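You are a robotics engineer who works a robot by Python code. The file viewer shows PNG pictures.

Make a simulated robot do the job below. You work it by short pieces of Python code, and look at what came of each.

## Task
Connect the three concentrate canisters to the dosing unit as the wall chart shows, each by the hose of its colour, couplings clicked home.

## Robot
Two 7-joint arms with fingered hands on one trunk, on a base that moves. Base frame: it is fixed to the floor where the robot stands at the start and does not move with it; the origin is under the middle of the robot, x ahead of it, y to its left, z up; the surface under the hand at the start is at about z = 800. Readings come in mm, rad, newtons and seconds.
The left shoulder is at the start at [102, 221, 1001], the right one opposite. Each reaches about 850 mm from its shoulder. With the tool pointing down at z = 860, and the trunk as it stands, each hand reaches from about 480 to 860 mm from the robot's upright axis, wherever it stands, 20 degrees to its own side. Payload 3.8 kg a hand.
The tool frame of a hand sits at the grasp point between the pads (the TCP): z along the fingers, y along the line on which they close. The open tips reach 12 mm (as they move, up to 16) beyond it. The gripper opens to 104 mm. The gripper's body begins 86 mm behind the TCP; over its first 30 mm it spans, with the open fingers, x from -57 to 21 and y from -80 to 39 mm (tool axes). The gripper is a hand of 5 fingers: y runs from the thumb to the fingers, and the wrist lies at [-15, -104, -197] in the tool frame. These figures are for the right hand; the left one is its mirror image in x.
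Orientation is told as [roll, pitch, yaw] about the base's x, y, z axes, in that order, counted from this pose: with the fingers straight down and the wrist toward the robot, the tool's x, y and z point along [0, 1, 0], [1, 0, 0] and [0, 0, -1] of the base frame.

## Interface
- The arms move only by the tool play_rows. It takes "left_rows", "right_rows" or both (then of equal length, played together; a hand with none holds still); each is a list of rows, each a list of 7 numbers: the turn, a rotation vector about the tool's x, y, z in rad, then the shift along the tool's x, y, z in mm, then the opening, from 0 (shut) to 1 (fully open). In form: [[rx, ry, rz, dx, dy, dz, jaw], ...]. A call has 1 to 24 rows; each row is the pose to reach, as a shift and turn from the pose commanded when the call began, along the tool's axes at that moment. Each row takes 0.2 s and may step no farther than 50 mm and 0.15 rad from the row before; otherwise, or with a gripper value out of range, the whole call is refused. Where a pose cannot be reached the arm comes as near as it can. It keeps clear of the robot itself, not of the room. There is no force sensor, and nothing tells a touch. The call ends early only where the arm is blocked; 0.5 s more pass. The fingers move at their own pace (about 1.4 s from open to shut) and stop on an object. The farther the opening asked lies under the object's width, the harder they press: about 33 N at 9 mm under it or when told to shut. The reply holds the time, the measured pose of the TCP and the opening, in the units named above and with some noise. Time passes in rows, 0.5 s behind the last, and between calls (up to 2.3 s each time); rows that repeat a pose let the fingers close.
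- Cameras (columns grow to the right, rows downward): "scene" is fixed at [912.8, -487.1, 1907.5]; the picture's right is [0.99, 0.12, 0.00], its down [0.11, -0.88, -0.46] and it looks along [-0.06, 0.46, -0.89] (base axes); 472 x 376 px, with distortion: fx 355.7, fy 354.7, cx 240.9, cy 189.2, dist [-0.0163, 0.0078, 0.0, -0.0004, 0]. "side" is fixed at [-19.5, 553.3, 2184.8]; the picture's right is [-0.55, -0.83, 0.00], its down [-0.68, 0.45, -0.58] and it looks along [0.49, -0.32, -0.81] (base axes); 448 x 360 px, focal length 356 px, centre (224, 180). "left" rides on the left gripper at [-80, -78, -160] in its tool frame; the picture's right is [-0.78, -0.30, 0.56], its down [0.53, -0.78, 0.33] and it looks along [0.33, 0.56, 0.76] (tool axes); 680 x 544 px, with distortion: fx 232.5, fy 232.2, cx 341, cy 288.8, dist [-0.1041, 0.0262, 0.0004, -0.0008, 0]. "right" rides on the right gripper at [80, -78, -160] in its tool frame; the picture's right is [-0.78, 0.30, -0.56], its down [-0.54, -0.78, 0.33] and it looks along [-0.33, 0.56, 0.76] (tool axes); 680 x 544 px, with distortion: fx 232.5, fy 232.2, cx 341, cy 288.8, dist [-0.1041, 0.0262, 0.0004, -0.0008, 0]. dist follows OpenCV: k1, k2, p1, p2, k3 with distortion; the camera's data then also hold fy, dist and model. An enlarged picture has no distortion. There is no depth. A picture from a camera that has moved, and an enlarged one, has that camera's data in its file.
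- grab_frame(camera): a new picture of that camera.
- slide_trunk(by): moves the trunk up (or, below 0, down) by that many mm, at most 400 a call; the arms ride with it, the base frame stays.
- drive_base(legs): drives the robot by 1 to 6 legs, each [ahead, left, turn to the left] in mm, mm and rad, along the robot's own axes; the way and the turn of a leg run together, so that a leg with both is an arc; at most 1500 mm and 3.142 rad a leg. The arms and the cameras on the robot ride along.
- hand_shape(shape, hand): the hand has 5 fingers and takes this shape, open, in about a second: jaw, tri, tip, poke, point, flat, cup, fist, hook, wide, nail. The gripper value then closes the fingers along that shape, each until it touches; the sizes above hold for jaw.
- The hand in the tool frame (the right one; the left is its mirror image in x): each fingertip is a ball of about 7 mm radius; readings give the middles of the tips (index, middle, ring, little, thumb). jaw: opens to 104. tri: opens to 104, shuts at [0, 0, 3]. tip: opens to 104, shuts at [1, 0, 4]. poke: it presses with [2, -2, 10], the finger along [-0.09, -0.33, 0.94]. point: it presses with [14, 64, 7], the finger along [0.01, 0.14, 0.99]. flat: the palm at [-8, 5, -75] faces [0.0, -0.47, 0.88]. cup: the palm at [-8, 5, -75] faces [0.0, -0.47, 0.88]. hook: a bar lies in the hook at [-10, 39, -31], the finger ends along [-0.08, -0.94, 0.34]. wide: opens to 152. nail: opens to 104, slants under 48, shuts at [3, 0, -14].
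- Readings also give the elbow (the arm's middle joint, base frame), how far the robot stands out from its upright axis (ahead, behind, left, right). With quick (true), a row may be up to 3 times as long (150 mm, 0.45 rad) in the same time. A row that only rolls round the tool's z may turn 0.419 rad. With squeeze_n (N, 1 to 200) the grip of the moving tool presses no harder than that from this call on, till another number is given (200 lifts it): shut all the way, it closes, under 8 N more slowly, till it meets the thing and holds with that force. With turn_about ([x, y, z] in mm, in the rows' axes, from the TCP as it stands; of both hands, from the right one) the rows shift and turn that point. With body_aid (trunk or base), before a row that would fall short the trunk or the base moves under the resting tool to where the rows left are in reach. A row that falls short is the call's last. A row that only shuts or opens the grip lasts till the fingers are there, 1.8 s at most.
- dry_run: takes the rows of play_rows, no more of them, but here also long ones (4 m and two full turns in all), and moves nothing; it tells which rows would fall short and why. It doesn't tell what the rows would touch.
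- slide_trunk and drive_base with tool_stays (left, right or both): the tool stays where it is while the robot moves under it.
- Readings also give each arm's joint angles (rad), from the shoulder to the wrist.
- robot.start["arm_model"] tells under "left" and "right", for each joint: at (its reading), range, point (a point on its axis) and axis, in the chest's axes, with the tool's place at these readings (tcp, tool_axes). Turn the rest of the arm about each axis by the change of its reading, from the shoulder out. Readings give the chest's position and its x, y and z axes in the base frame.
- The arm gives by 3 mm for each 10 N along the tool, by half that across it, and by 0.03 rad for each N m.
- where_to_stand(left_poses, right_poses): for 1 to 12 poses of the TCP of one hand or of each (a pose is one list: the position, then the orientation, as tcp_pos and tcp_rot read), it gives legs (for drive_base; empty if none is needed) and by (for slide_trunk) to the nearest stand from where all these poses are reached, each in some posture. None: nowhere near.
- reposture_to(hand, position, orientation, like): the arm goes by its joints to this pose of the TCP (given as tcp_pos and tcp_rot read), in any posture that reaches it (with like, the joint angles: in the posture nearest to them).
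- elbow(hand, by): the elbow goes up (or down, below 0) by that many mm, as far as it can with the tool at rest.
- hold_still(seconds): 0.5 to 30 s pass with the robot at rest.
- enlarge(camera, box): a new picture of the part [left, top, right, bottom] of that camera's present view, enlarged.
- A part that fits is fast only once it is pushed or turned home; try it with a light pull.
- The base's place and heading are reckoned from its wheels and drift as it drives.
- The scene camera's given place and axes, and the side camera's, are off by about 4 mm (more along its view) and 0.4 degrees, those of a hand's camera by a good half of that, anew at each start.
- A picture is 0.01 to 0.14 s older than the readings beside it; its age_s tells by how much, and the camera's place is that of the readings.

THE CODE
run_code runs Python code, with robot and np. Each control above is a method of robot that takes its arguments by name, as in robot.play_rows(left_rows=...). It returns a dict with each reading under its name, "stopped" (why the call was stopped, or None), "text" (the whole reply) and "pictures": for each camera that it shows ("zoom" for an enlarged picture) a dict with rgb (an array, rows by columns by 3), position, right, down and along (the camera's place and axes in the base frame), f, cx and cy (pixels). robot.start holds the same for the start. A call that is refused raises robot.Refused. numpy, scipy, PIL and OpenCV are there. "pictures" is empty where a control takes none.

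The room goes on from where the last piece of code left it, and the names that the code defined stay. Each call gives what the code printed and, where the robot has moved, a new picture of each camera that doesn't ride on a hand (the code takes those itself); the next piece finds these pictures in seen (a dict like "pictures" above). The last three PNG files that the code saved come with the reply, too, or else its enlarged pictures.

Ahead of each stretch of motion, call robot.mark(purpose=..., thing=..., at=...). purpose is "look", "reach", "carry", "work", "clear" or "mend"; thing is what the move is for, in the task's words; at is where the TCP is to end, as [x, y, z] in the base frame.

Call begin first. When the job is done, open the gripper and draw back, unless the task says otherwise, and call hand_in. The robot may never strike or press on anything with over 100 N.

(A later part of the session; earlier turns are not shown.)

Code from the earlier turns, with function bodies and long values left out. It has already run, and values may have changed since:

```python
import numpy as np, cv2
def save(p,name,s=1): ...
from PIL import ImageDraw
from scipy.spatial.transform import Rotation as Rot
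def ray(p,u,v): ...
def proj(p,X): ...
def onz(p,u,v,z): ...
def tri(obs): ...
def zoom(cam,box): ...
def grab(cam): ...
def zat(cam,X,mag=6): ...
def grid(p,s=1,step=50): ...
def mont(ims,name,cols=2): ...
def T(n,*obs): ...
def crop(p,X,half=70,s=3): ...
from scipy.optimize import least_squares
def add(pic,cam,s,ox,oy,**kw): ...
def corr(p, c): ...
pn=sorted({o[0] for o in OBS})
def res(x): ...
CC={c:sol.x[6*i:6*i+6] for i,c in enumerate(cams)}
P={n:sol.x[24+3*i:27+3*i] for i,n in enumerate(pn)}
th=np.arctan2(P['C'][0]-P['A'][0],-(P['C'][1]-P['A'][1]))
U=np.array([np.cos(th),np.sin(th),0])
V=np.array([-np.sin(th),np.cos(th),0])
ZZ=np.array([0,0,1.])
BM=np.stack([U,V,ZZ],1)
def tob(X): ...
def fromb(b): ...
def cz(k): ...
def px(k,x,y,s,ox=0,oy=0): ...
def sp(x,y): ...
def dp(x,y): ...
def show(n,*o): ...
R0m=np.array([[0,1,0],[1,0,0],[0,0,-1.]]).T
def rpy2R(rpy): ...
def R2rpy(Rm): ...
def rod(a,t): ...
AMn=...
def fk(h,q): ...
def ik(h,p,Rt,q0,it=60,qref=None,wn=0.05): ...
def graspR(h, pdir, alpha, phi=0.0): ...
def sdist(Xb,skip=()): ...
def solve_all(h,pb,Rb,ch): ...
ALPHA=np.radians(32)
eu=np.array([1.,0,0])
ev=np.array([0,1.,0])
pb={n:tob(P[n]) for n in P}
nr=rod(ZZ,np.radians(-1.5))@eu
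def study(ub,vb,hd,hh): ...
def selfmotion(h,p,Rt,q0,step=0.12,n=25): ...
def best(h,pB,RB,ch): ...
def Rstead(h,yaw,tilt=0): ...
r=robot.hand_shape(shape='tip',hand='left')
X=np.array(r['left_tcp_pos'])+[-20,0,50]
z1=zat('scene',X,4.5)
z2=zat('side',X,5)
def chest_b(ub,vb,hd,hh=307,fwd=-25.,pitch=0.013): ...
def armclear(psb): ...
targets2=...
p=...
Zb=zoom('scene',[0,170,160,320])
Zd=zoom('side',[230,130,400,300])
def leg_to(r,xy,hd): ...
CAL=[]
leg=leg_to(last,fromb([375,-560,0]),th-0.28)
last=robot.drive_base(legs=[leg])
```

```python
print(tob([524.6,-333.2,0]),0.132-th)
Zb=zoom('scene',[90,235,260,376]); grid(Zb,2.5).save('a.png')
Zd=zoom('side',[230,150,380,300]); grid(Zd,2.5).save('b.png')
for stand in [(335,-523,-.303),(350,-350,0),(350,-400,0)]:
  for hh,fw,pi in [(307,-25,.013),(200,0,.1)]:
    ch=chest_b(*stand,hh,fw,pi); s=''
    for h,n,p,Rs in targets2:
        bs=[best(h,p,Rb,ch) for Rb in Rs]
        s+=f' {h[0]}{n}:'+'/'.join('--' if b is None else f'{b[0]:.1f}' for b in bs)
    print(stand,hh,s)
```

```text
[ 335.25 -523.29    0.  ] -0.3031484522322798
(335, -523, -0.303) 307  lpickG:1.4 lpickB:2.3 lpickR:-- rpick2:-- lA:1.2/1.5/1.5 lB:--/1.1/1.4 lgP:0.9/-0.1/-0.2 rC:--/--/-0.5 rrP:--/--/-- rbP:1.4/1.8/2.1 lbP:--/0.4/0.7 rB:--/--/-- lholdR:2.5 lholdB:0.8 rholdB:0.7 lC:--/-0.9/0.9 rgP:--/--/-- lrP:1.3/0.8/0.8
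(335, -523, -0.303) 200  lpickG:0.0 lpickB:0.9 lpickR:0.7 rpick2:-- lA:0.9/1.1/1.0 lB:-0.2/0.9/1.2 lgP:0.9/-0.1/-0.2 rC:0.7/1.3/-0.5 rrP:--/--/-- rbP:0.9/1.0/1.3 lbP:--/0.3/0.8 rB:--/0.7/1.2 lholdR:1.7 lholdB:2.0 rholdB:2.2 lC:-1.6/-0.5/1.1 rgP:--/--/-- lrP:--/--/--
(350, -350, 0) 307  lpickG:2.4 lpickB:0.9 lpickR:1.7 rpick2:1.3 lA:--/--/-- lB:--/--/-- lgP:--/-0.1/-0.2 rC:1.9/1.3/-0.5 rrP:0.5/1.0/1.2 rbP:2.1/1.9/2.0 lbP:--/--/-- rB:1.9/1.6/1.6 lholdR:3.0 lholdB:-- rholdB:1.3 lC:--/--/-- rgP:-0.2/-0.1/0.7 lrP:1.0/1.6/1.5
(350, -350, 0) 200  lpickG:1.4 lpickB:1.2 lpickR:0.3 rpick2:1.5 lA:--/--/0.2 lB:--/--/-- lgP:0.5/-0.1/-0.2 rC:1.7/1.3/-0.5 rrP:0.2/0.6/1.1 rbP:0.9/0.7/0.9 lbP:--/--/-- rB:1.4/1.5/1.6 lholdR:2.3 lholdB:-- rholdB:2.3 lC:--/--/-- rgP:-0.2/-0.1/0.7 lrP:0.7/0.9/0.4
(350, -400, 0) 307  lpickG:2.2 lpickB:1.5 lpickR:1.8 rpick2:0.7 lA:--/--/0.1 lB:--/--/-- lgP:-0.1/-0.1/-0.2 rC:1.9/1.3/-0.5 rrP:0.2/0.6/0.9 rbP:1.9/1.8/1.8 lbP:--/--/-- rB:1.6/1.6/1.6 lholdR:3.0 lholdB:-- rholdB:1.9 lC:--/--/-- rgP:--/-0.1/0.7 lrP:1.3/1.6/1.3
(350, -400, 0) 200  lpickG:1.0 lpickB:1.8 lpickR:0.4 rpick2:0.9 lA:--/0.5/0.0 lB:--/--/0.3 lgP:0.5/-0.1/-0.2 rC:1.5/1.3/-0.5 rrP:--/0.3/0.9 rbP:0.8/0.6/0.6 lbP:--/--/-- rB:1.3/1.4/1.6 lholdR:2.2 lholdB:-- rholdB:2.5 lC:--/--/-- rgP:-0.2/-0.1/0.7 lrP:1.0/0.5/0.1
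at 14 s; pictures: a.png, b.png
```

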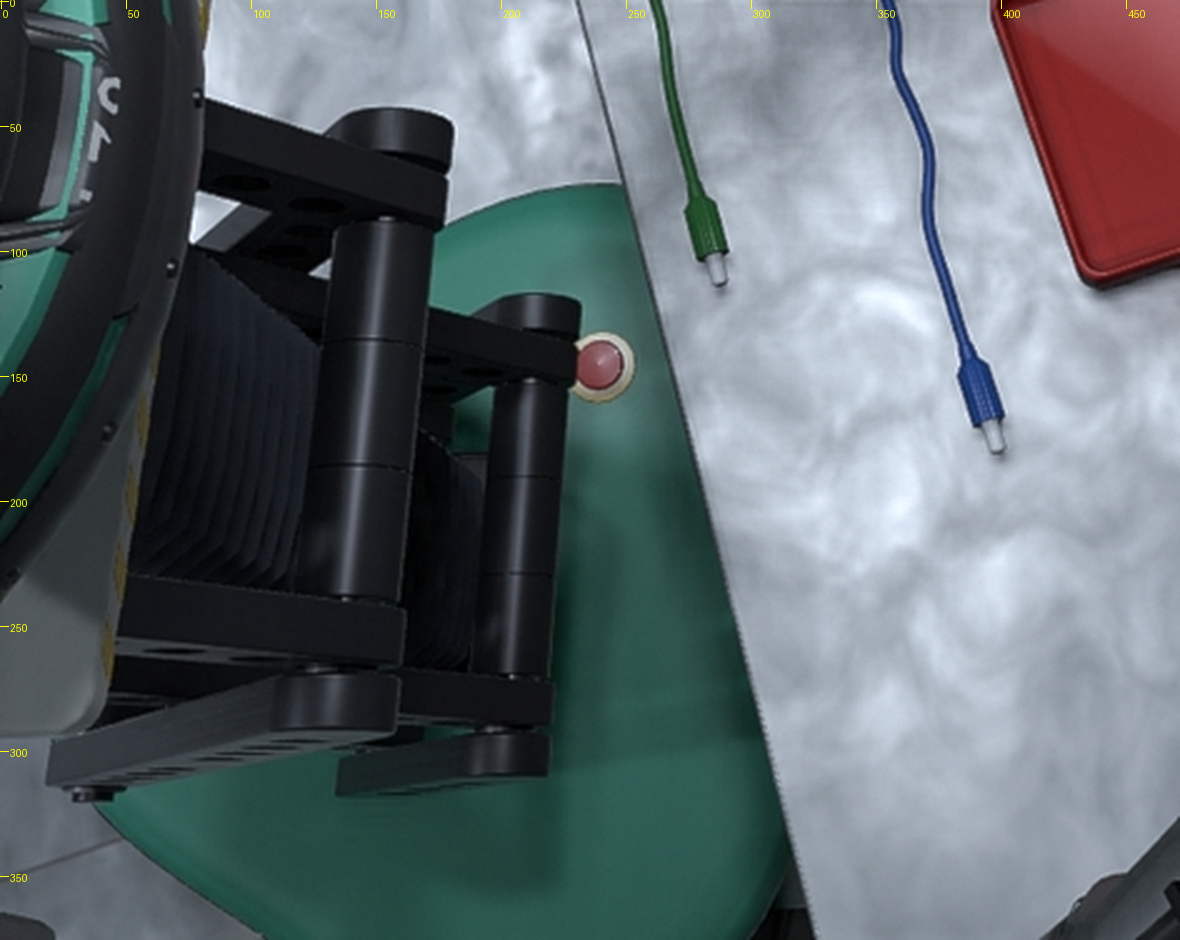

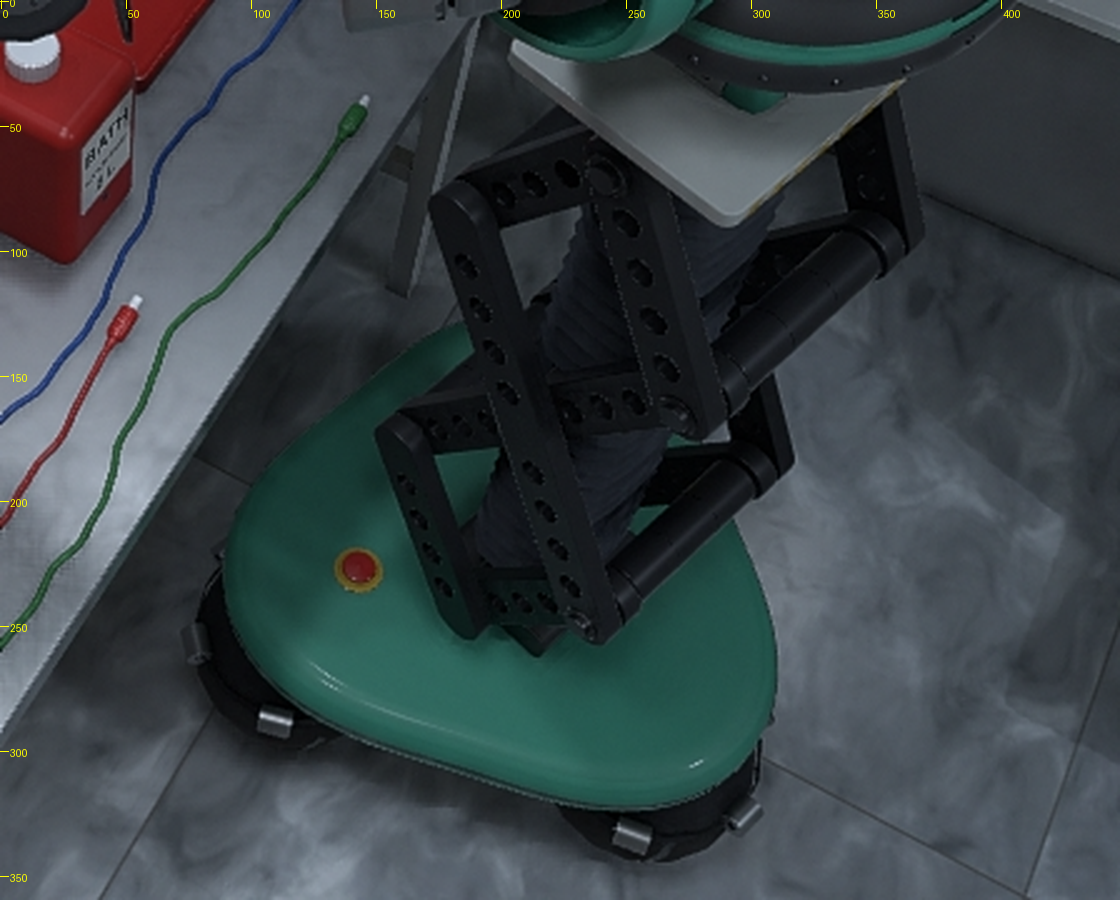

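```python
from scipy.ndimage import map_coordinates, gaussian_filter
# faces in world frame: port point, inward normal
FACE={'red':[fromb([686.55,-309.77,850.47]),th+np.radians(-1.5)],'blue':[fromb([751.16,-726.24,850.47]),th+np.radians(-9.9)],'green':[fromb([956.6,-346.05,850.47]),th],'unit':[fromb([956.8,-571.8,850.47]),th]}
def nrm(n): return np.array([np.cos(FACE[n][1]),np.sin(FACE[n][1]),0])
def lat(n): return np.array([-np.sin(FACE[n][1]),np.cos(FACE[n][1]),0])
DIM=dict(ring=14.0,hole=4.4,lw=34.05,lz0=12.85,lz1=97.95,sp=75.15)
def circ(c,a,b,r,n):
    t=np.linspace(0,2*np.pi,n,endpoint=False)[:,None]; o=np.cos(t)*a+np.sin(t)*b
    return c+r*o, -np.sin(t)*a+np.cos(t)*b, o
def seg(a,b,o,n):
    t=np.linspace(.08,.92,n)[:,None]; d=(b-a)/np.linalg.norm(b-a)
    return a+(b-a)*t,np.tile(d,(n,1)),np.tile(o,(n,1))
def face_edges(n,F=None,D=None):
    D=D or DIM; c,yaw=F or FACE[n]; l=np.array([-np.sin(yaw),np.cos(yaw),0]); E=[]
    # each: X, tangent, direction to the brighter side, channel
    if n=='unit':
        for k in (-1,0,1): E.append(circ(c+k*D['sp']*l,l,ZZ,D['ring'],32))
    else:
        w,z0,z1=D['lw'],D['lz0'],D['lz1']
        a,b,cc_,d=c+w*l+z0*ZZ,c-w*l+z0*ZZ,c-w*l+z1*ZZ,c+w*l+z1*ZZ
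        E+=[seg(a,b,ZZ,20),seg(b,cc_,l,20),seg(cc_,d,-ZZ,20),seg(d,a,-l,20)]
    return [np.vstack([e[i] for e in E]) for i in range(3)]
def chan(p,kind):
    key='_'+kind
    if key not in p:
        f=p['rgb'].astype(np.float32)
        g={'min':lambda:f.min(2),'sat':lambda:100*(f.max(2)-f.min(2))/(f.max(2)+15),'lum':lambda:f.mean(2)}[kind]()
        p[key]=gaussian_filter(g,0.8)
    return p[key]
def find_edges(p,img,X,Tn,Bn,rng_px,thr=1.5):
    a=np.atleast_2d(proj(p,X)); t=np.atleast_2d(proj(p,X+0.1*Tn))-a; nn=np.stack([-t[:,1],t[:,0]],1); nn/=np.linalg.norm(nn,axis=1)[:,None]+1e-12
    bb=np.atleast_2d(proj(p,X+0.1*Bn))-a; nn*=np.sign((nn*bb).sum(1))[:,None]
    s=np.arange(-rng_px-1,rng_px+1.01,0.5); S_=a[:,None]+nn[:,None]*s[None,:,None]
    v=map_coordinates(img,[S_[...,1],S_[...,0]],order=1,mode='nearest'); g=v[:,2:]-v[:,:-2]; ss=s[1:-1]
    i=np.clip(g.argmax(1),1,len(ss)-2); k=np.arange(len(a)); g0,g1,g2=g[k,i-1],g[k,i],g[k,i+1]
    off=ss[i]+0.5*np.clip(0.5*(g0-g2)/(g0-2*g1+g2-1e-9),-1,1)
    h,w=img.shape; ok=(g1>thr)&(a[:,0]>3)&(a[:,0]<w-4)&(a[:,1]>3)&(a[:,1]<h-4)&(np.abs(off)<rng_px-0.3)&((X-p['position'])@p['along']>10)
    return a+nn*off[:,None],nn,ok
def setpose(p,q):
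    o=dict(p)
    for k in ('position','right','down','along'): o[k]=q[k]
    return o
def avgpose(ps):
    M=Rot.from_matrix([np.stack([p['right'],p['down'],p['along']],1) for p in ps]).mean().as_matrix()
    return dict(position=np.mean([p['position'] for p in ps],0),right=M[:,0],down=M[:,1],along=M[:,2])
DR=np.zeros(4)  # odometry -> world: dx, dy, dz, dyaw about PIV
PIV=np.array([850.,-150,0])
def o2w(X,dr=None):
    dr=DR if dr is None else dr; return (np.array(X,float)-PIV)@rod(ZZ,dr[3]).T+PIV+dr[:3]
def w2o(X): return (np.array(X,float)-PIV-DR[:3])@rod(ZZ,DR[3])+PIV
def toW(p,cam,dr=None,cc=None):
    dr=DR if dr is None else dr
    q=corr(p,CC[cam] if cc is None else cc)
    if cam in('left','right'):
        Rz=rod(ZZ,dr[3]); q['position']=o2w(q['position'],dr)
        for k in('right','down','along'): q[k]=Rz@q[k]
    return q
def snap(cam,Xs,mags=None):
    p=grab(cam); pw=toW(p,cam); h,w=p['rgb'].shape[:2]; zs=[]
    for i,X in enumerate(Xs):
        mag=mags[i] if mags is not None else 6; u,v=proj(pw,X); bw,bh=int(w/mag),int(h/mag)
        l=int(round(min(max(u-bw/2,0),w-bw))); t=int(round(min(max(v-bh/2,0),h-bh)))
        zs.append(zoom(cam,[l,t,l+bw,t+bh]))
    return dict(cam=cam,full=p,zs=zs,rep=avgpose([p]+zs))
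def overlay(p,Xs,s=1.4,extra=None,col=(255,255,0)):
    im=grid(p,s); d=ImageDraw.Draw(im)
    for u,v in np.atleast_2d(proj(p,Xs)):
        x,y=(u+.5)*s-.5,(v+.5)*s-.5; d.ellipse([x-1,y-1,x+1,y+1],fill=col)
    if extra is not None:
        for u,v in extra: x,y=(u+.5)*s-.5,(v+.5)*s-.5; d.ellipse([x-1,y-1,x+1,y+1],fill=(255,0,255))
    return im
print([ (c,n,z['position']) for c,n,z in CAL])
ims=[]
for c,n,z in CAL:
    f={'B':'unit','rP':'red','gP':'green','bP':'blue'}[n]
    ims.append(overlay(toW(z,c),face_edges(f)[0],0.7))
mont(ims,'a.png',4)
SL=snap('left',[P['gC'],P['rC'],P['B']+[0,0,30],P['bluetip1']],[5,5,5,5]); SR=snap('right',[P['bC'],P['B']+[0,0,30],P['bluetip1'],P['C']],[5,5,5,5])
allp=np.vstack([face_edges(f)[0] for f in FACE]+[np.array([P[n] for n in pn])]+[circ(P[n],U,V,18,24)[0] for n in('rC','gC','bC')])
mont([overlay(toW(z,'left'),allp,1.2) for z in SL['zs']],'b.png');mont([overlay(toW(z,'right'),allp,1.2) for z in SR['zs']],'c.png')
```

```text
[('left', 'B', array([ 421.7,  285.3, 1514.2])), ('left', 'rP', array([ 421.7,  285.3, 1514.2])), ('left', 'gP', array([ 421.7,  285.3, 1514.2])), ('left', 'bP', array([ 421.7,  285.3, 1514.2])), ('right', 'B', array([ 509.8,  -14.6, 1433.5])), ('right', 'rP', array([ 509.8,  -14.6, 1433.5])), ('right', 'gP', array([ 509.8,  -14.6, 1433.5])), ('right', 'bP', array([ 509.8,  -14.6, 1433.5]))]
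at 14 s; pictures: a.png, b.png, c.png
```

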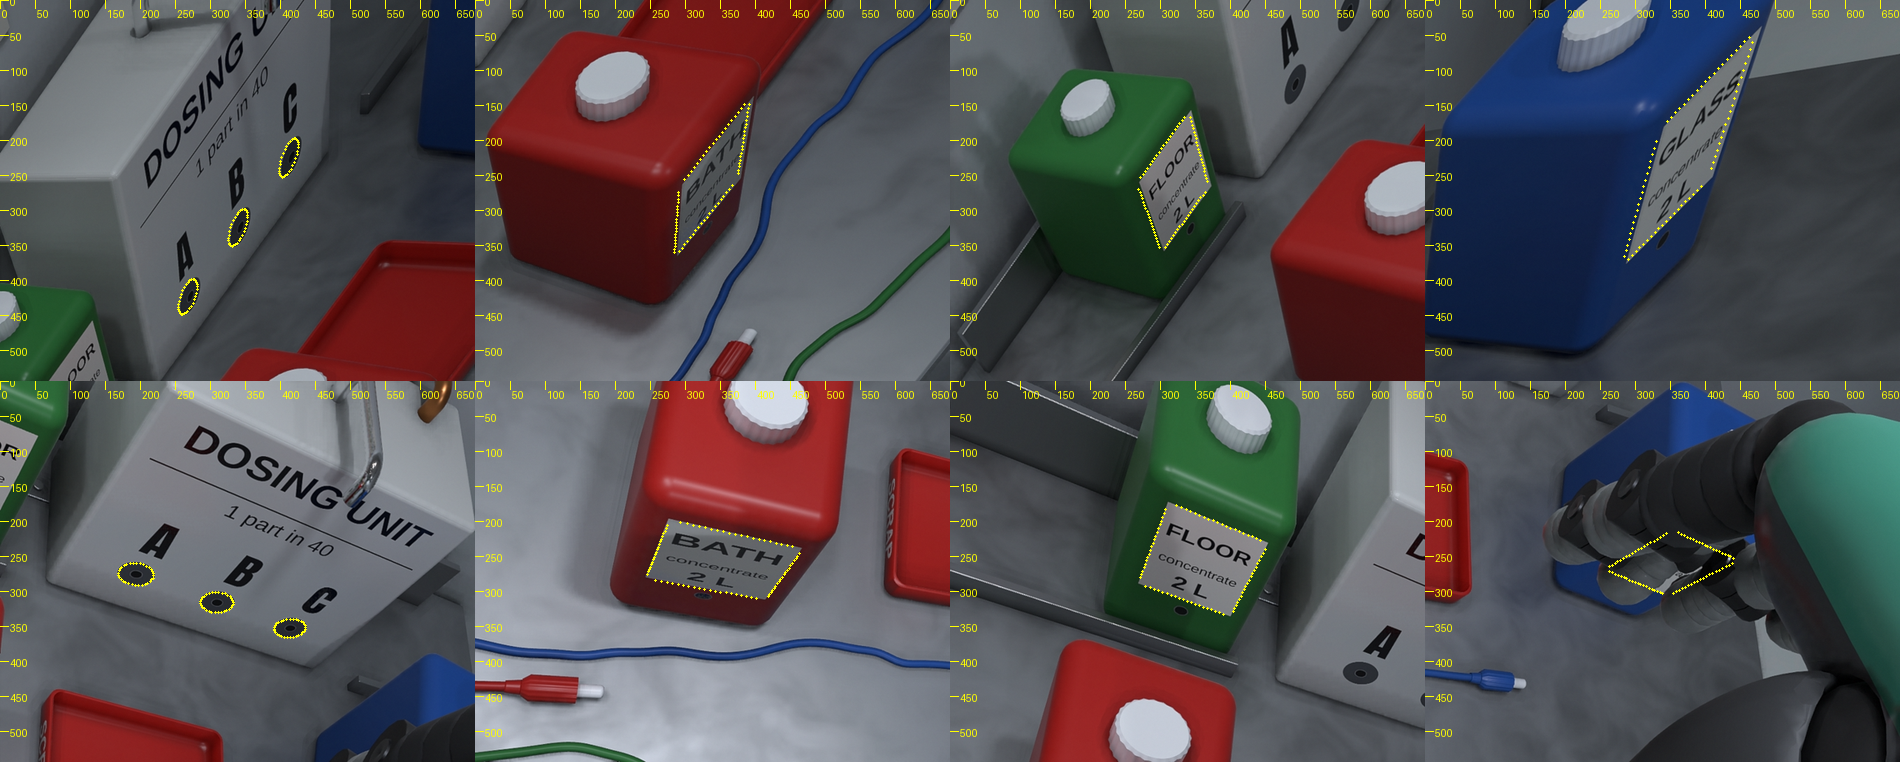

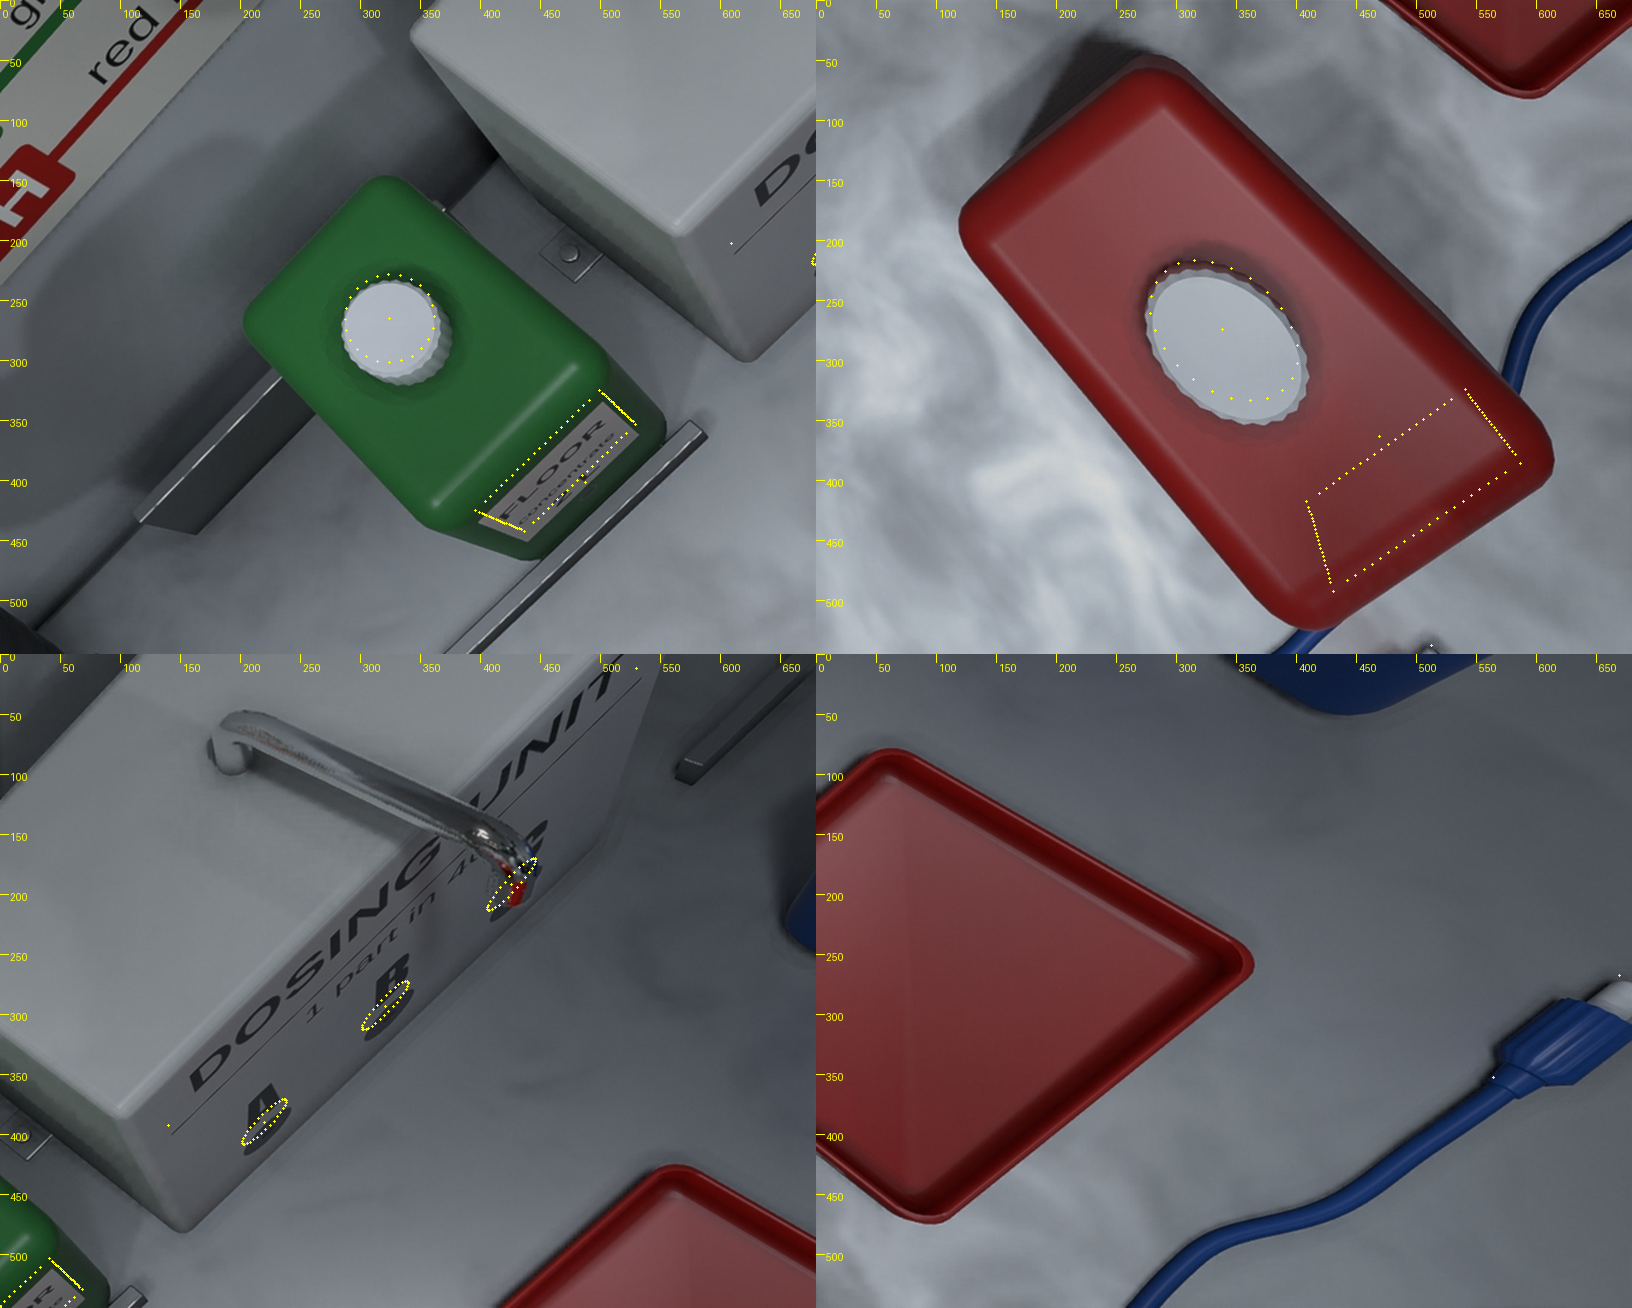

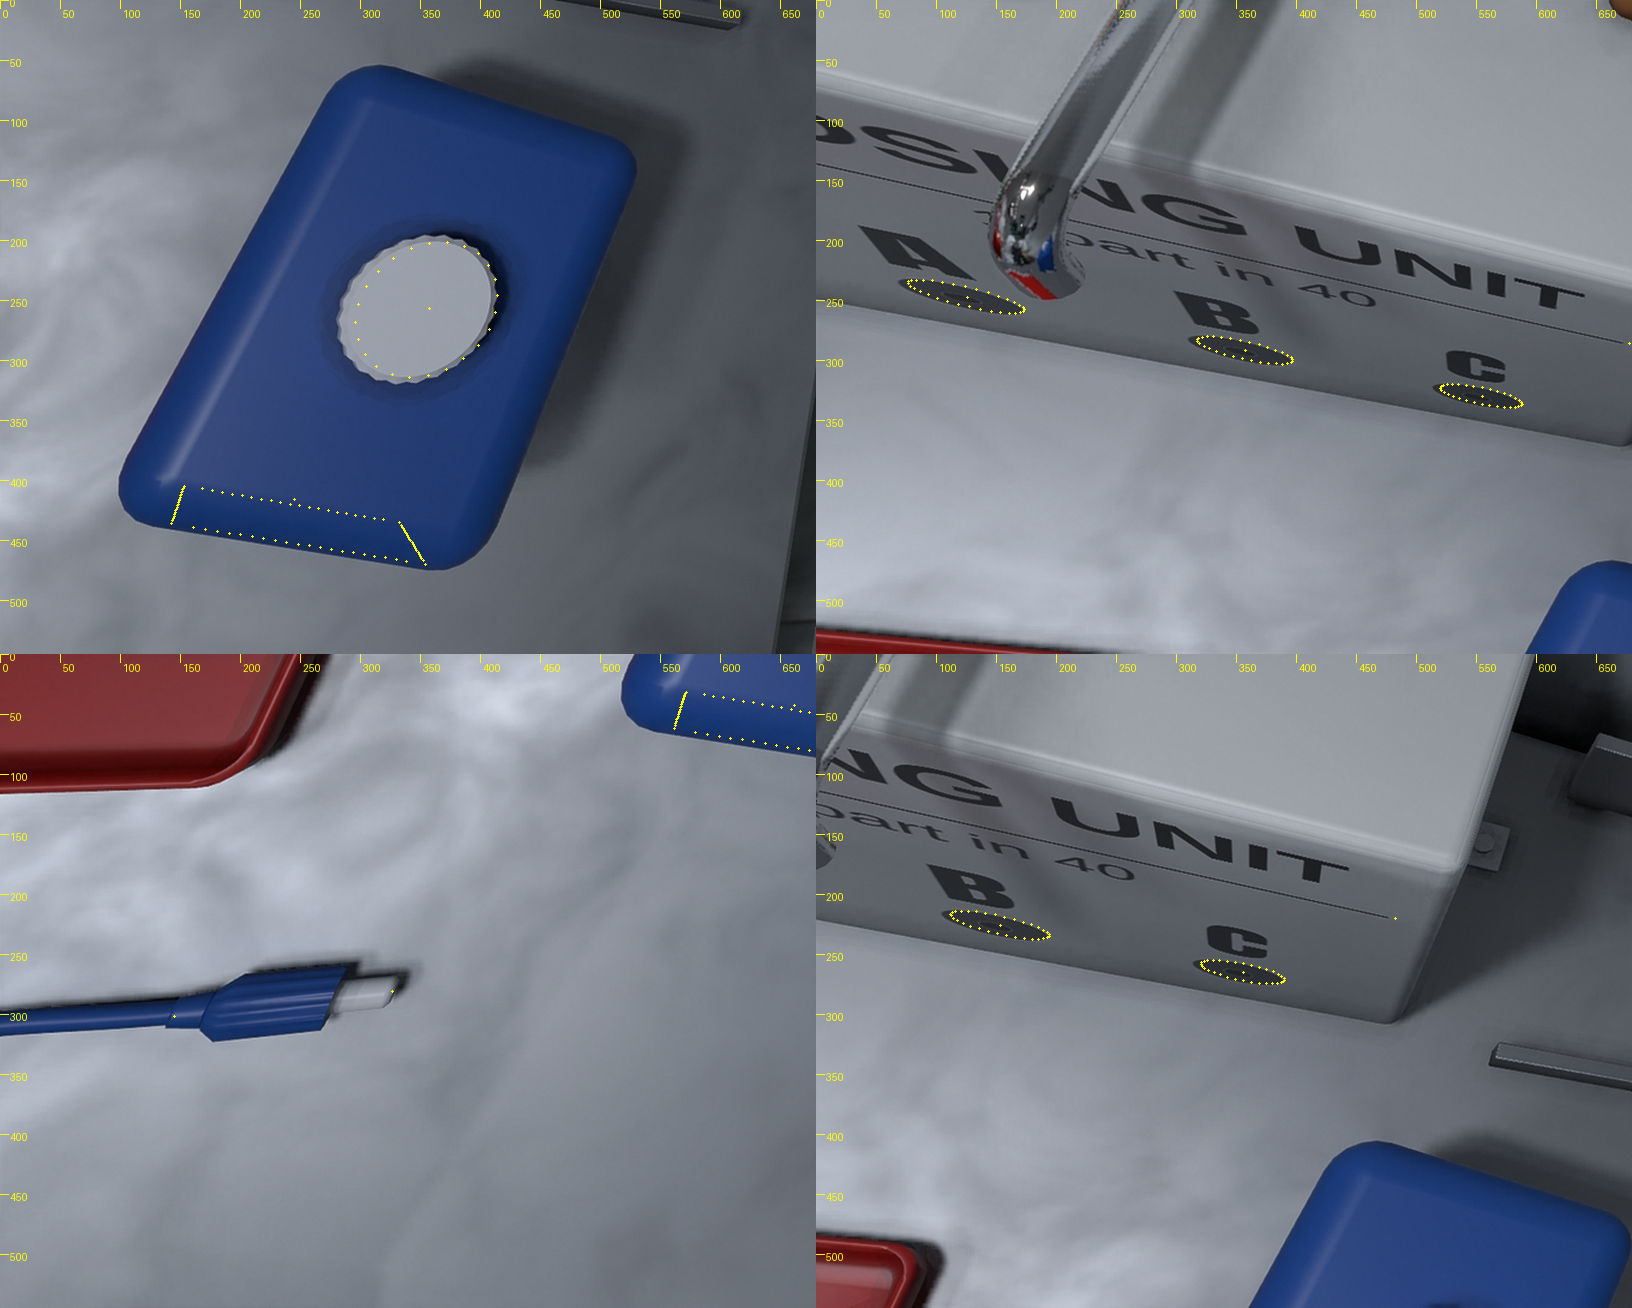

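```python
O2=[]
def add2(S_,i,s,ox,oy,**kw):
    for n,(x,y) in kw.items(): O2.append((n,S_['cam'],setpose(S_['zs'][i],S_['rep']),(x-ox+.5)/s-.5,(y-oy+.5)/s-.5))
add2(SL,0,1.2,0,0,gC=(390,328),gTL=(478,523),gTR=(604,402),gBL=(529,541),gBR=(639,434),uL=(735,254))
add2(SL,1,1.2,816,0,rC=(1226,346)); add2(SL,2,1.2,0,654,A=(269,1132),B=(389,1015))
add2(SR,0,1.2,0,0,bC=(418,309)); add2(SR,1,1.2,816,0,A=(961,300),B=(1240,352)); add2(SR,3,1.2,816,654,C=(1238,973),uR=(1390,918))
def rs(x):
    r=[]
    for n,cam,p,u,v in O2:
        o,d=ray(toW(p,cam,np.array([x[0],x[1],0,x[2]])),u,v); r+=list(np.cross(P[n]-o,d))
    return r
s_=least_squares(rs,[0,0,0],x_scale=[1,1,.002]); DR=np.array([s_.x[0],s_.x[1],0,s_.x[2]]); print(DR*[1,1,1,1000], np.linalg.norm(np.reshape(rs(s_.x),(-1,3)),axis=1))
# coupling shape from the first right-camera zoom (red coupling, axis at z=808.5)
pz=cz('r_red'); a=P['redtail1'].copy(); b=P['redtip1'].copy(); a[2]=b[2]=808.5; ax=(b-a)/np.linalg.norm(b-a)
def axcoord(p,u,v):
    o,d=ray(p,u,v); n=np.cross(d,ax); n/=np.linalg.norm(n); r=(o-b)@n; M=np.stack([ax,-d,n],1); t=np.linalg.solve(M,o-b); return round(t[0],2),round(r,2)
for nm,(x,y) in dict(tip=(467,611),stemT=(440,585),stemB=(438,632),stemT2=(385,577),stemB2=(380,625),frontT=(383,553),frontB=(371,642),shT=(217,523),shB=(205,616),neckT=(186,538),neckB=(178,591),tailT=(127,533),tailB=(122,578),hoseT=(60,528),hoseB=(57,566)).items(): print(nm,axcoord(pz,(x+.5)/1.5-.5,(y+.5)/1.5-.5))
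```

```text
[ 2.65  0.44  0.   -6.42] [0.41 0.49 0.87 0.59 0.25 0.7  1.83 1.87 1.74 1.59 1.71 1.52 1.07 1.22]
tip (np.float64(2.68), np.float64(-0.99))
stemT (np.float64(-2.06), np.float64(-4.59))
stemB (np.float64(-1.29), np.float64(3.46))
stemT2 (np.float64(-10.47), np.float64(-4.24))
stemB2 (np.float64(-10.16), np.float64(3.95))
frontT (np.float64(-11.3), np.float64(-8.18))
frontB (np.float64(-11.12), np.float64(7.06))
shT (np.float64(-35.35), np.float64(-7.96))
shB (np.float64(-35.16), np.float64(7.3))
neckT (np.float64(-39.23), np.float64(-4.65))
neckB (np.float64(-39.29), np.float64(4.02))
tailT (np.float64(-47.11), np.float64(-3.74))
tailB (np.float64(-46.93), np.float64(3.47))
hoseT (np.float64(-55.78), np.float64(-2.62))
hoseB (np.float64(-55.49), np.float64(3.34))
at 14 s; pictures: none, as the robot has not moved
```

```python
from scipy.interpolate import CubicSpline, PchipInterpolator
from scipy.spatial.transform import Slerp, RotationSpline
CMD={}; JAW={'left':1.0,'right':1.0}
def meas(h,r=None):
    r=r or last; return np.array(r[h+'_tcp_pos']),rpy2R(r[h+'_tcp_rot'])
def measW(h,r=None):
    p,Rm=meas(h,r); return o2w(p),rod(ZZ,DR[3])@Rm
def cmdW(h): return o2w(CMD[h][0]),rod(ZZ,DR[3])@CMD[h][1]
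def sync(hs=('left','right')):
    for h in hs: CMD[h]=meas(h)
sync()
def plan(h,way,vmax=42.,wmax=0.125,ease=2.0,n=None):
    # way: list of (pos, R, jaw) in world; smooth path from the commanded pose through them
    p0,Rr=cmdW(h); Ps=[p0]+[np.array(w[0],float) for w in way]; Rs=[Rr]+[w[1] for w in way]; Js=[JAW[h]]+[w[2] for w in way]
    d=[max(np.linalg.norm(Ps[i+1]-Ps[i])/vmax,np.linalg.norm(Rot.from_matrix(Rs[i+1]@Rs[i].T).as_rotvec())/wmax,0.05) for i in range(len(way))]
    t=np.r_[0,np.cumsum(d)]; fp=PchipInterpolator(t,np.array(Ps)@BM) if len(way)>1 else (lambda s:(Ps[0]@BM)+np.outer(s/t[-1],(Ps[1]-Ps[0])@BM))
    fr=Slerp(t,Rot.from_matrix(Rs)); s=np.linspace(0,t[-1],600); X=fp(s)@BM.T; Q=fr(s)
    dl=np.maximum(np.maximum(np.linalg.norm(np.diff(X,axis=0),axis=1)/vmax,(Q[1:]*Q[:-1].inv()).magnitude()/wmax),1e-6); Lc=np.r_[0,np.cumsum(dl)]
    N=n or max(1,int(np.ceil(Lc[-1]+min(ease,Lc[-1]*1.5)*0.9))); k=np.arange(N)+.5; v=np.minimum(1,np.minimum(k,N-k)/max(ease,.5)); f=np.cumsum(v)/v.sum()
    si=np.interp(f*Lc[-1],Lc,s); si[-1]=t[-1]
    return [(x,q,float(j)) for x,q,j in zip(fp(si)@BM.T,fr(si).as_matrix(),np.interp(si,t,Js))]
def torows(h,poses):
    p0,Rr=cmdW(h)
    return [[float(a) for a in np.r_[Rot.from_matrix(Rr.T@Rm).as_rotvec(),Rr.T@(p-p0),j]] for p,Rm,j in poses]
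def dry(**pl):
    r=robot.dry_run(**{h+'_rows':torows(h,p) for h,p in pl.items()}); print('dry:',[len(p) for p in pl.values()],r['text']); return r
def play(kw=None,**pl):
    global last
    rows={h+'_rows':torows(h,p) for h,p in pl.items()}
    r=robot.play_rows(**rows,**(kw or {})); last=r
    for h,p in pl.items():
        CMD[h]=(w2o(p[-1][0]),rod(ZZ,-DR[3])@p[-1][1]); JAW[h]=p[-1][2]
        x,Rm=measW(h); print(h,'t',r['time_s'],'bench',tob(x),'err',tob(x-p[-1][0]),'rot err mrad',1000*tob(Rot.from_matrix(Rm@p[-1][1].T).as_rotvec()),'w',r[h+'_gripper_width'],'q',r[h+'_joint angles'],'elbow',tob(o2w(r[h+'_elbow'])))
    if r['stopped']: print('STOPPED',r['stopped']); print(r['text'])
    print('chest',r['chest position'],r['chest axes'][0], [l for l in r['text'].split('\n') if ':' not in l[:32] or 'short' in l])
    return r
def chestW(r=None):
    r=r or last; return o2w(r['chest position']),rod(ZZ,DR[3])@np.array(r['chest axes']).T
HANDPTS=[((1,0,4),8),((0,25,-25),12),((0,-25,-25),12),((-11,17,-21),9),((-28,14,-26),9),((-44,8,-36),9),((0,20,-60),22),((-38,18,-68),20),((0,-35,-60),20),((-15,-10,-85),36),((-15,-45,-118),34),((84,-85,-169),25),((45,-78,-162),10)]
def handclear(h,p,Rm,skip=()):
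    s=np.array([1 if h=='right' else -1,1,1]); X=np.array([p+Rm@(s*np.array(a)) for a,_ in HANDPTS]); d,w=sdist(tob(X),skip); d=d-[r for _,r in HANDPTS]; i=d.argmin(); return round(d[i]),w[i],int(i)
def sim(h,poses,every=3,skip=()):
    cp,ca=chestW(); q=np.array(last[h+'_joint angles']); lo,hi=AMn[h]['rng'].T
    for i,(p,Rm,j) in enumerate(poses):
        q,e,ps=ik(h,ca.T@(p-cp),ca.T@Rm,q,it=25); psb=tob(ps@ca.T+cp); c=armclear(psb); hc=handclear(h,p,Rm,skip)
        if i%every==0 or i==len(poses)-1 or e>1 or c[0]<10 or hc[0]<8: print(i,tob(p).round(),'e%.1f'%e,'q',q,'lim%.2f'%np.minimum(q-lo,hi-q).min(),'elb',psb[3].round(),'arm',round(c[0]),c[1],'hand',hc)
PINCH=np.array([0,0,4.])
def plugpose(tip,tail):
    ax=tip-tail; ax[2]=0; ax/=np.linalg.norm(ax); f=tip-11.2*ax; f[2]=808.2; return f,ax
def graspat(h,front,ax,back=16.,alpha=None,phi=0.,dz=0.):
    Rg=graspR(h,ax,ALPHA if alpha is None else alpha,phi); return front-back*ax-Rg@PINCH+dz*ZZ,Rg
fB,aB=plugpose(P['bluetip1'],P['bluetail1']); pg,Rg=graspat('left',fB,aB)
Rc=cmdW('left')[1]; Rmid=Slerp([0,1],Rot.from_matrix([Rc,Rg]))(0.7).as_matrix()
pl=plan('left',[(fromb([700,-540,1060]),Rmid,.5),(pg+45*ZZ,Rg,.38)])
sim('left',pl); r=dry(left=pl); print(r.keys())
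```

```text
0 [ 916. -331. 1349.] e0.0 q [ 1.24  0.89 -0.34  1.65  1.02 -1.92  0.31] lim0.09 elb [ 664. -162. 1284.] arm 219 wall hand (147, 'wall', 7)
3 [ 843. -391. 1289.] e0.0 q [ 0.92  0.93 -0.22  2.07  1.08 -1.89  0.68] lim0.11 elb [ 639. -145. 1233.] arm 224 shelf hand (222, 'wall', 7)
6 [ 773. -453. 1210.] e0.0 q [ 0.6   0.9  -0.2   2.41  0.96 -1.8   1.01] lim0.10 elb [ 606. -138. 1183.] arm 208 red hand (211, 'spout', 0)
8 [ 735. -492. 1149.] e12.4 q [ 0.43  0.84 -0.33  2.51  0.73 -1.71  1.16] lim0.00 elb [ 583. -147. 1147.] arm 182 red hand (184, 'spout', 1)
9 [ 720. -511. 1116.] e22.1 q [ 0.35  0.78 -0.42  2.51  0.58 -1.66  1.21] lim0.00 elb [ 569. -157. 1126.] arm 164 red hand (177, 'spout', 1)
10 [ 707. -529. 1082.] e20.6 q [ 0.24  0.75 -0.51  2.51  0.4  -1.57  1.26] lim0.00 elb [ 546. -160. 1108.] arm 152 red hand (165, 'red', 5)
11 [ 697. -546. 1047.] e7.0 q [ 0.12  0.74 -0.6   2.51  0.22 -1.46  1.33] lim0.00 elb [ 520. -155. 1098.] arm 149 red hand (152, 'red', 5)
12 [ 688. -562. 1010.] e0.0 q [ 0.04  0.72 -0.67  2.47  0.07 -1.35  1.39] lim0.05 elb [ 500. -155. 1089.] arm 149 red hand (130, 'blue', 0)
15 [ 670. -602.  896.] e0.0 q [-0.09  0.58 -0.82  2.15 -0.25 -1.02  1.57] lim0.36 elb [ 455. -179. 1064.] arm 141 red hand (84, 'bench', 0)
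17 [ 668. -613.  857.] e0.0 q [-0.1   0.52 -0.83  2.01 -0.33 -0.9   1.64] lim0.50 elb [ 445. -192. 1056.] arm 138 red hand (45, 'bench', 0)
dry: [18] left hand would fall short: row 9, 10, 11, 12, 13, 14, 15 (row 9: joint 4 at its end (1 is at the shoulder); short by 27.0 mm and 0.035 rad; another posture of the arm reaches the last pose; with body_aid the robot looks for a place from which the rows are in reach)
left fingertips at the last pose, as now bent (base frame): [[915.0, -250.0, 856.0], [845.0, -247.0, 892.0], [834.0, -232.0, 891.0], [828.0, -221.0, 891.0], [809.0, -302.0, 856.0]]
dict_keys(['stopped', 'text', 'left hand would fall short', 'left fingertips at the last pose, as now bent (base frame)', 'pictures'])
at 14 s; pictures: scene, side
```

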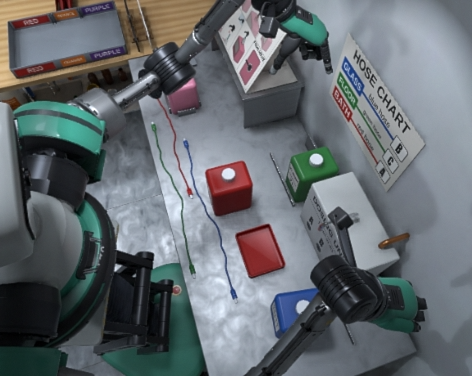

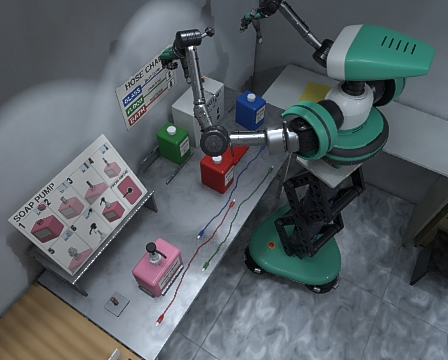

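```python
zb=toW(setpose(SR['zs'][0],SR['rep']),'right'); nb_,lb_=nrm('blue'),lat('blue')
for x,y in [(210,270),(150,385),(545,355),(590,270),(500,95),(280,548)]:
    X=onz(zb,x/1.2,y/1.2,958)-FACE['blue'][0]; print(round(X@nb_,1),round(X@lb_,1))
pl=plan('left',[(fromb([830,-480,1130]),Slerp([0,1],Rot.from_matrix([Rc,Rg]))(0.5).as_matrix(),.6),(fromb([750,-590,970]),Slerp([0,1],Rot.from_matrix([Rc,Rg]))(0.9).as_matrix(),.4),(pg+45*ZZ,Rg,.38)])
sim('left',pl)
Rh=rod(ZZ,FACE['blue'][1]+np.pi/2)@R0m
ph=FACE['blue'][0]+72*nb_; ph[2]=950
prr=plan('right',[(ph+65*ZZ,Rh,1.0)],n=len(pl))
sim('right',prr); r=dry(left=pl,right=prr)
r=dry(right=plan('right',[(ph+65*ZZ,Rh,1.0),(ph,Rh,1.0)]))
```

```text
63.4 55.5
33.0 54.8
61.2 -42.6
88.1 -45.9
132.2 3.5
0.9 5.5
0 [ 920. -330. 1346.] e0.0 q [ 1.24  0.89 -0.35  1.64  1.01 -1.91  0.3 ] lim0.10 elb [ 665. -162. 1283.] arm 215 wall hand (143, 'wall', 7)
3 [ 886. -390. 1260.] e0.0 q [ 0.88  0.91 -0.26  1.95  1.01 -1.77  0.6 ] lim0.24 elb [ 638. -148. 1224.] arm 216 shelf hand (178, 'wall', 7)
6 [ 846. -455. 1167.] e0.0 q [ 0.56  0.87 -0.28  2.18  0.85 -1.59  0.88] lim0.33 elb [ 603. -145. 1171.] arm 196 red hand (144, 'spout', 0)
9 [ 805. -522. 1076.] e0.0 q [ 0.34  0.76 -0.44  2.27  0.53 -1.42  1.11] lim0.25 elb [ 567. -161. 1121.] arm 143 red hand (87, 'spout', 1)
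12 [ 759. -584.  985.] e0.0 q [ 0.15  0.61 -0.63  2.2   0.15 -1.21  1.32] lim0.31 elb [ 518. -187. 1077.] arm 111 red hand (82, 'blue', 0)
15 [ 693. -610.  888.] e0.0 q [-0.08  0.51 -0.76  2.07 -0.21 -0.97  1.51] lim0.44 elb [ 453. -195. 1055.] arm 129 red hand (68, 'tray', 4)
17 [ 668. -613.  857.] e0.0 q [-0.15  0.48 -0.78  2.01 -0.33 -0.89  1.58] lim0.50 elb [ 431. -197. 1053.] arm 138 bench hand (45, 'bench', 0)
0 [ 868. -791. 1269.] e0.0 q [ 1.25  0.23 -0.6   1.45  0.53 -1.82  0.54] lim0.19 elb [ 534. -870. 1251.] arm 277 wall hand (203, 'wall', 6)
3 [ 860. -782. 1225.] e0.0 q [ 1.12  0.3  -0.57  1.53  0.67 -1.7   0.31] lim0.31 elb [ 514. -884. 1217.] arm 283 wall hand (210, 'wall', 6)
6 [ 851. -772. 1177.] e0.0 q [ 1.01  0.34 -0.55  1.55  0.83 -1.58  0.01] lim0.42 elb [ 494. -891. 1190.] arm 275 blue hand (176, 'bluecap', 0)
9 [ 842. -762. 1128.] e0.0 q [ 0.93  0.36 -0.55  1.49  1.   -1.51 -0.33] lim0.49 elb [ 482. -892. 1172.] arm 257 blue hand (126, 'bluecap', 0)
12 [ 834. -752. 1080.] e0.0 q [ 0.9   0.34 -0.57  1.37  1.15 -1.51 -0.7 ] lim0.50 elb [ 480. -885. 1164.] arm 211 bluecap hand (78, 'bluecap', 0)
15 [ 825. -742. 1031.] e0.0 q [ 0.91  0.29 -0.62  1.19  1.26 -1.55 -1.08] lim0.45 elb [ 489. -872. 1162.] arm 163 bluecap hand (29, 'bluecap', 0)
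17 [ 822. -739. 1015.] e0.0 q [ 0.92  0.26 -0.65  1.11  1.28 -1.57 -1.21] lim0.43 elb [ 494. -865. 1164.] arm 147 bluecap hand (13, 'bluecap', 0)
dry: [18, 18] every row is in reach
left fingertips at the last pose, as now bent (base frame): [[915.0, -250.0, 856.0], [845.0, -247.0, 892.0], [834.0, -232.0, 891.0], [828.0, -221.0, 891.0], [809.0, -302.0, 856.0]]
right fingertips at the last pose, as now bent (base frame): [[1034.0, -267.0, 1012.0], [1050.0, -262.0, 1011.0], [1066.0, -257.0, 1015.0], [1081.0, -255.0, 1034.0], [1071.0, -379.0, 1013.0]]
dry: [18] every row is in reach
right fingertips at the last pose, as now bent (base frame): [[1034.0, -267.0, 947.0], [1050.0, -262.0, 946.0], [1066.0, -257.0, 950.0], [1081.0, -255.0, 969.0], [1071.0, -378.0, 948.0]]
at 14 s; pictures: scene, side
```

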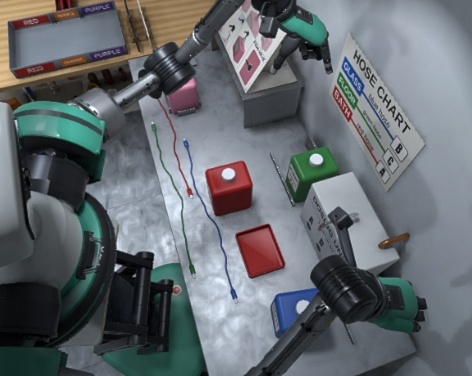

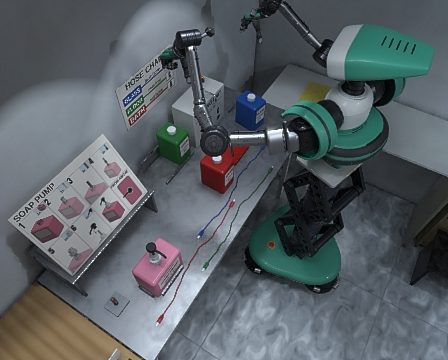

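```python
robot.mark(purpose='reach',thing='blue hose coupling and blue canister',at=[float(a) for a in w2o(pg)])
last=robot.hand_shape(shape='wide',hand='right'); print(last['right_fingertips'],last['right_gripper_width'])
r=play(left=pl,right=prr); print(r['left_fingertips'])
SL=snap('left',[fB-10*aB,FACE['blue'][0]+50*ZZ,P['B']+20*ZZ],[4,3,4]); SR=snap('right',[P['bC'],fB,P['B']+20*ZZ],[2,6,4])
def plug_pts(f,ax):
    a=np.cross(ax,ZZ); a/=np.linalg.norm(a); b=np.cross(a,ax)
    return np.vstack([circ(f+s*ax,a,b,r_,16)[0] for s,r_ in [(0,7.6),(-24,7.6),(12,4.1),(-36,3.6)]])
allp=np.vstack([face_edges(f)[0] for f in FACE]+[circ(P[n],U,V,19,24)[0] for n in('rC','gC','bC')]+[plug_pts(fB,aB)])
def views(S_,X,s=1.2,fullv=True): return ([overlay(toW(setpose(S_['full'],S_['rep']),S_['cam']),X[:1],s)] if fullv else [])+[overlay(toW(setpose(z,S_['rep']),S_['cam']),X,s) for z in S_['zs']]
mont(views(SL,allp),'a.png'); mont(views(SR,allp),'b.png')
```

```text
[[6.6, 82.0, -13.0], [-10.6, 80.9, -12.0], [-28.6, 82.3, -15.3], [-45.2, 73.9, -34.1], [-1.0, -82.3, -13.1]] 149.4
left t 19.6 bench [ 669.43 -614.18  857.3 ] err [ 1.41 -1.18  0.71] rot err mrad [ 1.52 -0.98 -3.6 ] w 37.8 q [-0.04, 0.564, -0.897, 2.011, -0.321, -0.922, 1.705] elbow [ 462.6  -183.59 1063.4 ]
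right t 19.6 bench [ 821.27 -736.61 1016.7 ] err [-0.82  2.01  1.7 ] rot err mrad [ 2.43 -3.48 -3.58] w 152.3 q [0.915, 0.26, -0.634, 1.126, 1.271, -1.578, -1.201] elbow [ 488.96 -864.9  1164.3 ]
chest [497.8, -337.0, 1321.6] [0.9912, 0.132, -0.0127] ["left joints allow a turn about the tool's z of: [5.934, -1.396]", "right joints allow a turn about the tool's z of: [2.967, -0.698]"]
[[0.3, 26.7, 3.8], [8.4, -3.6, -47.1], [25.5, -7.1, -54.6], [36.4, -8.1, -62.0], [0.2, -27.4, 3.1]]
at 20 s; pictures: scene, side, a.png, b.png
```

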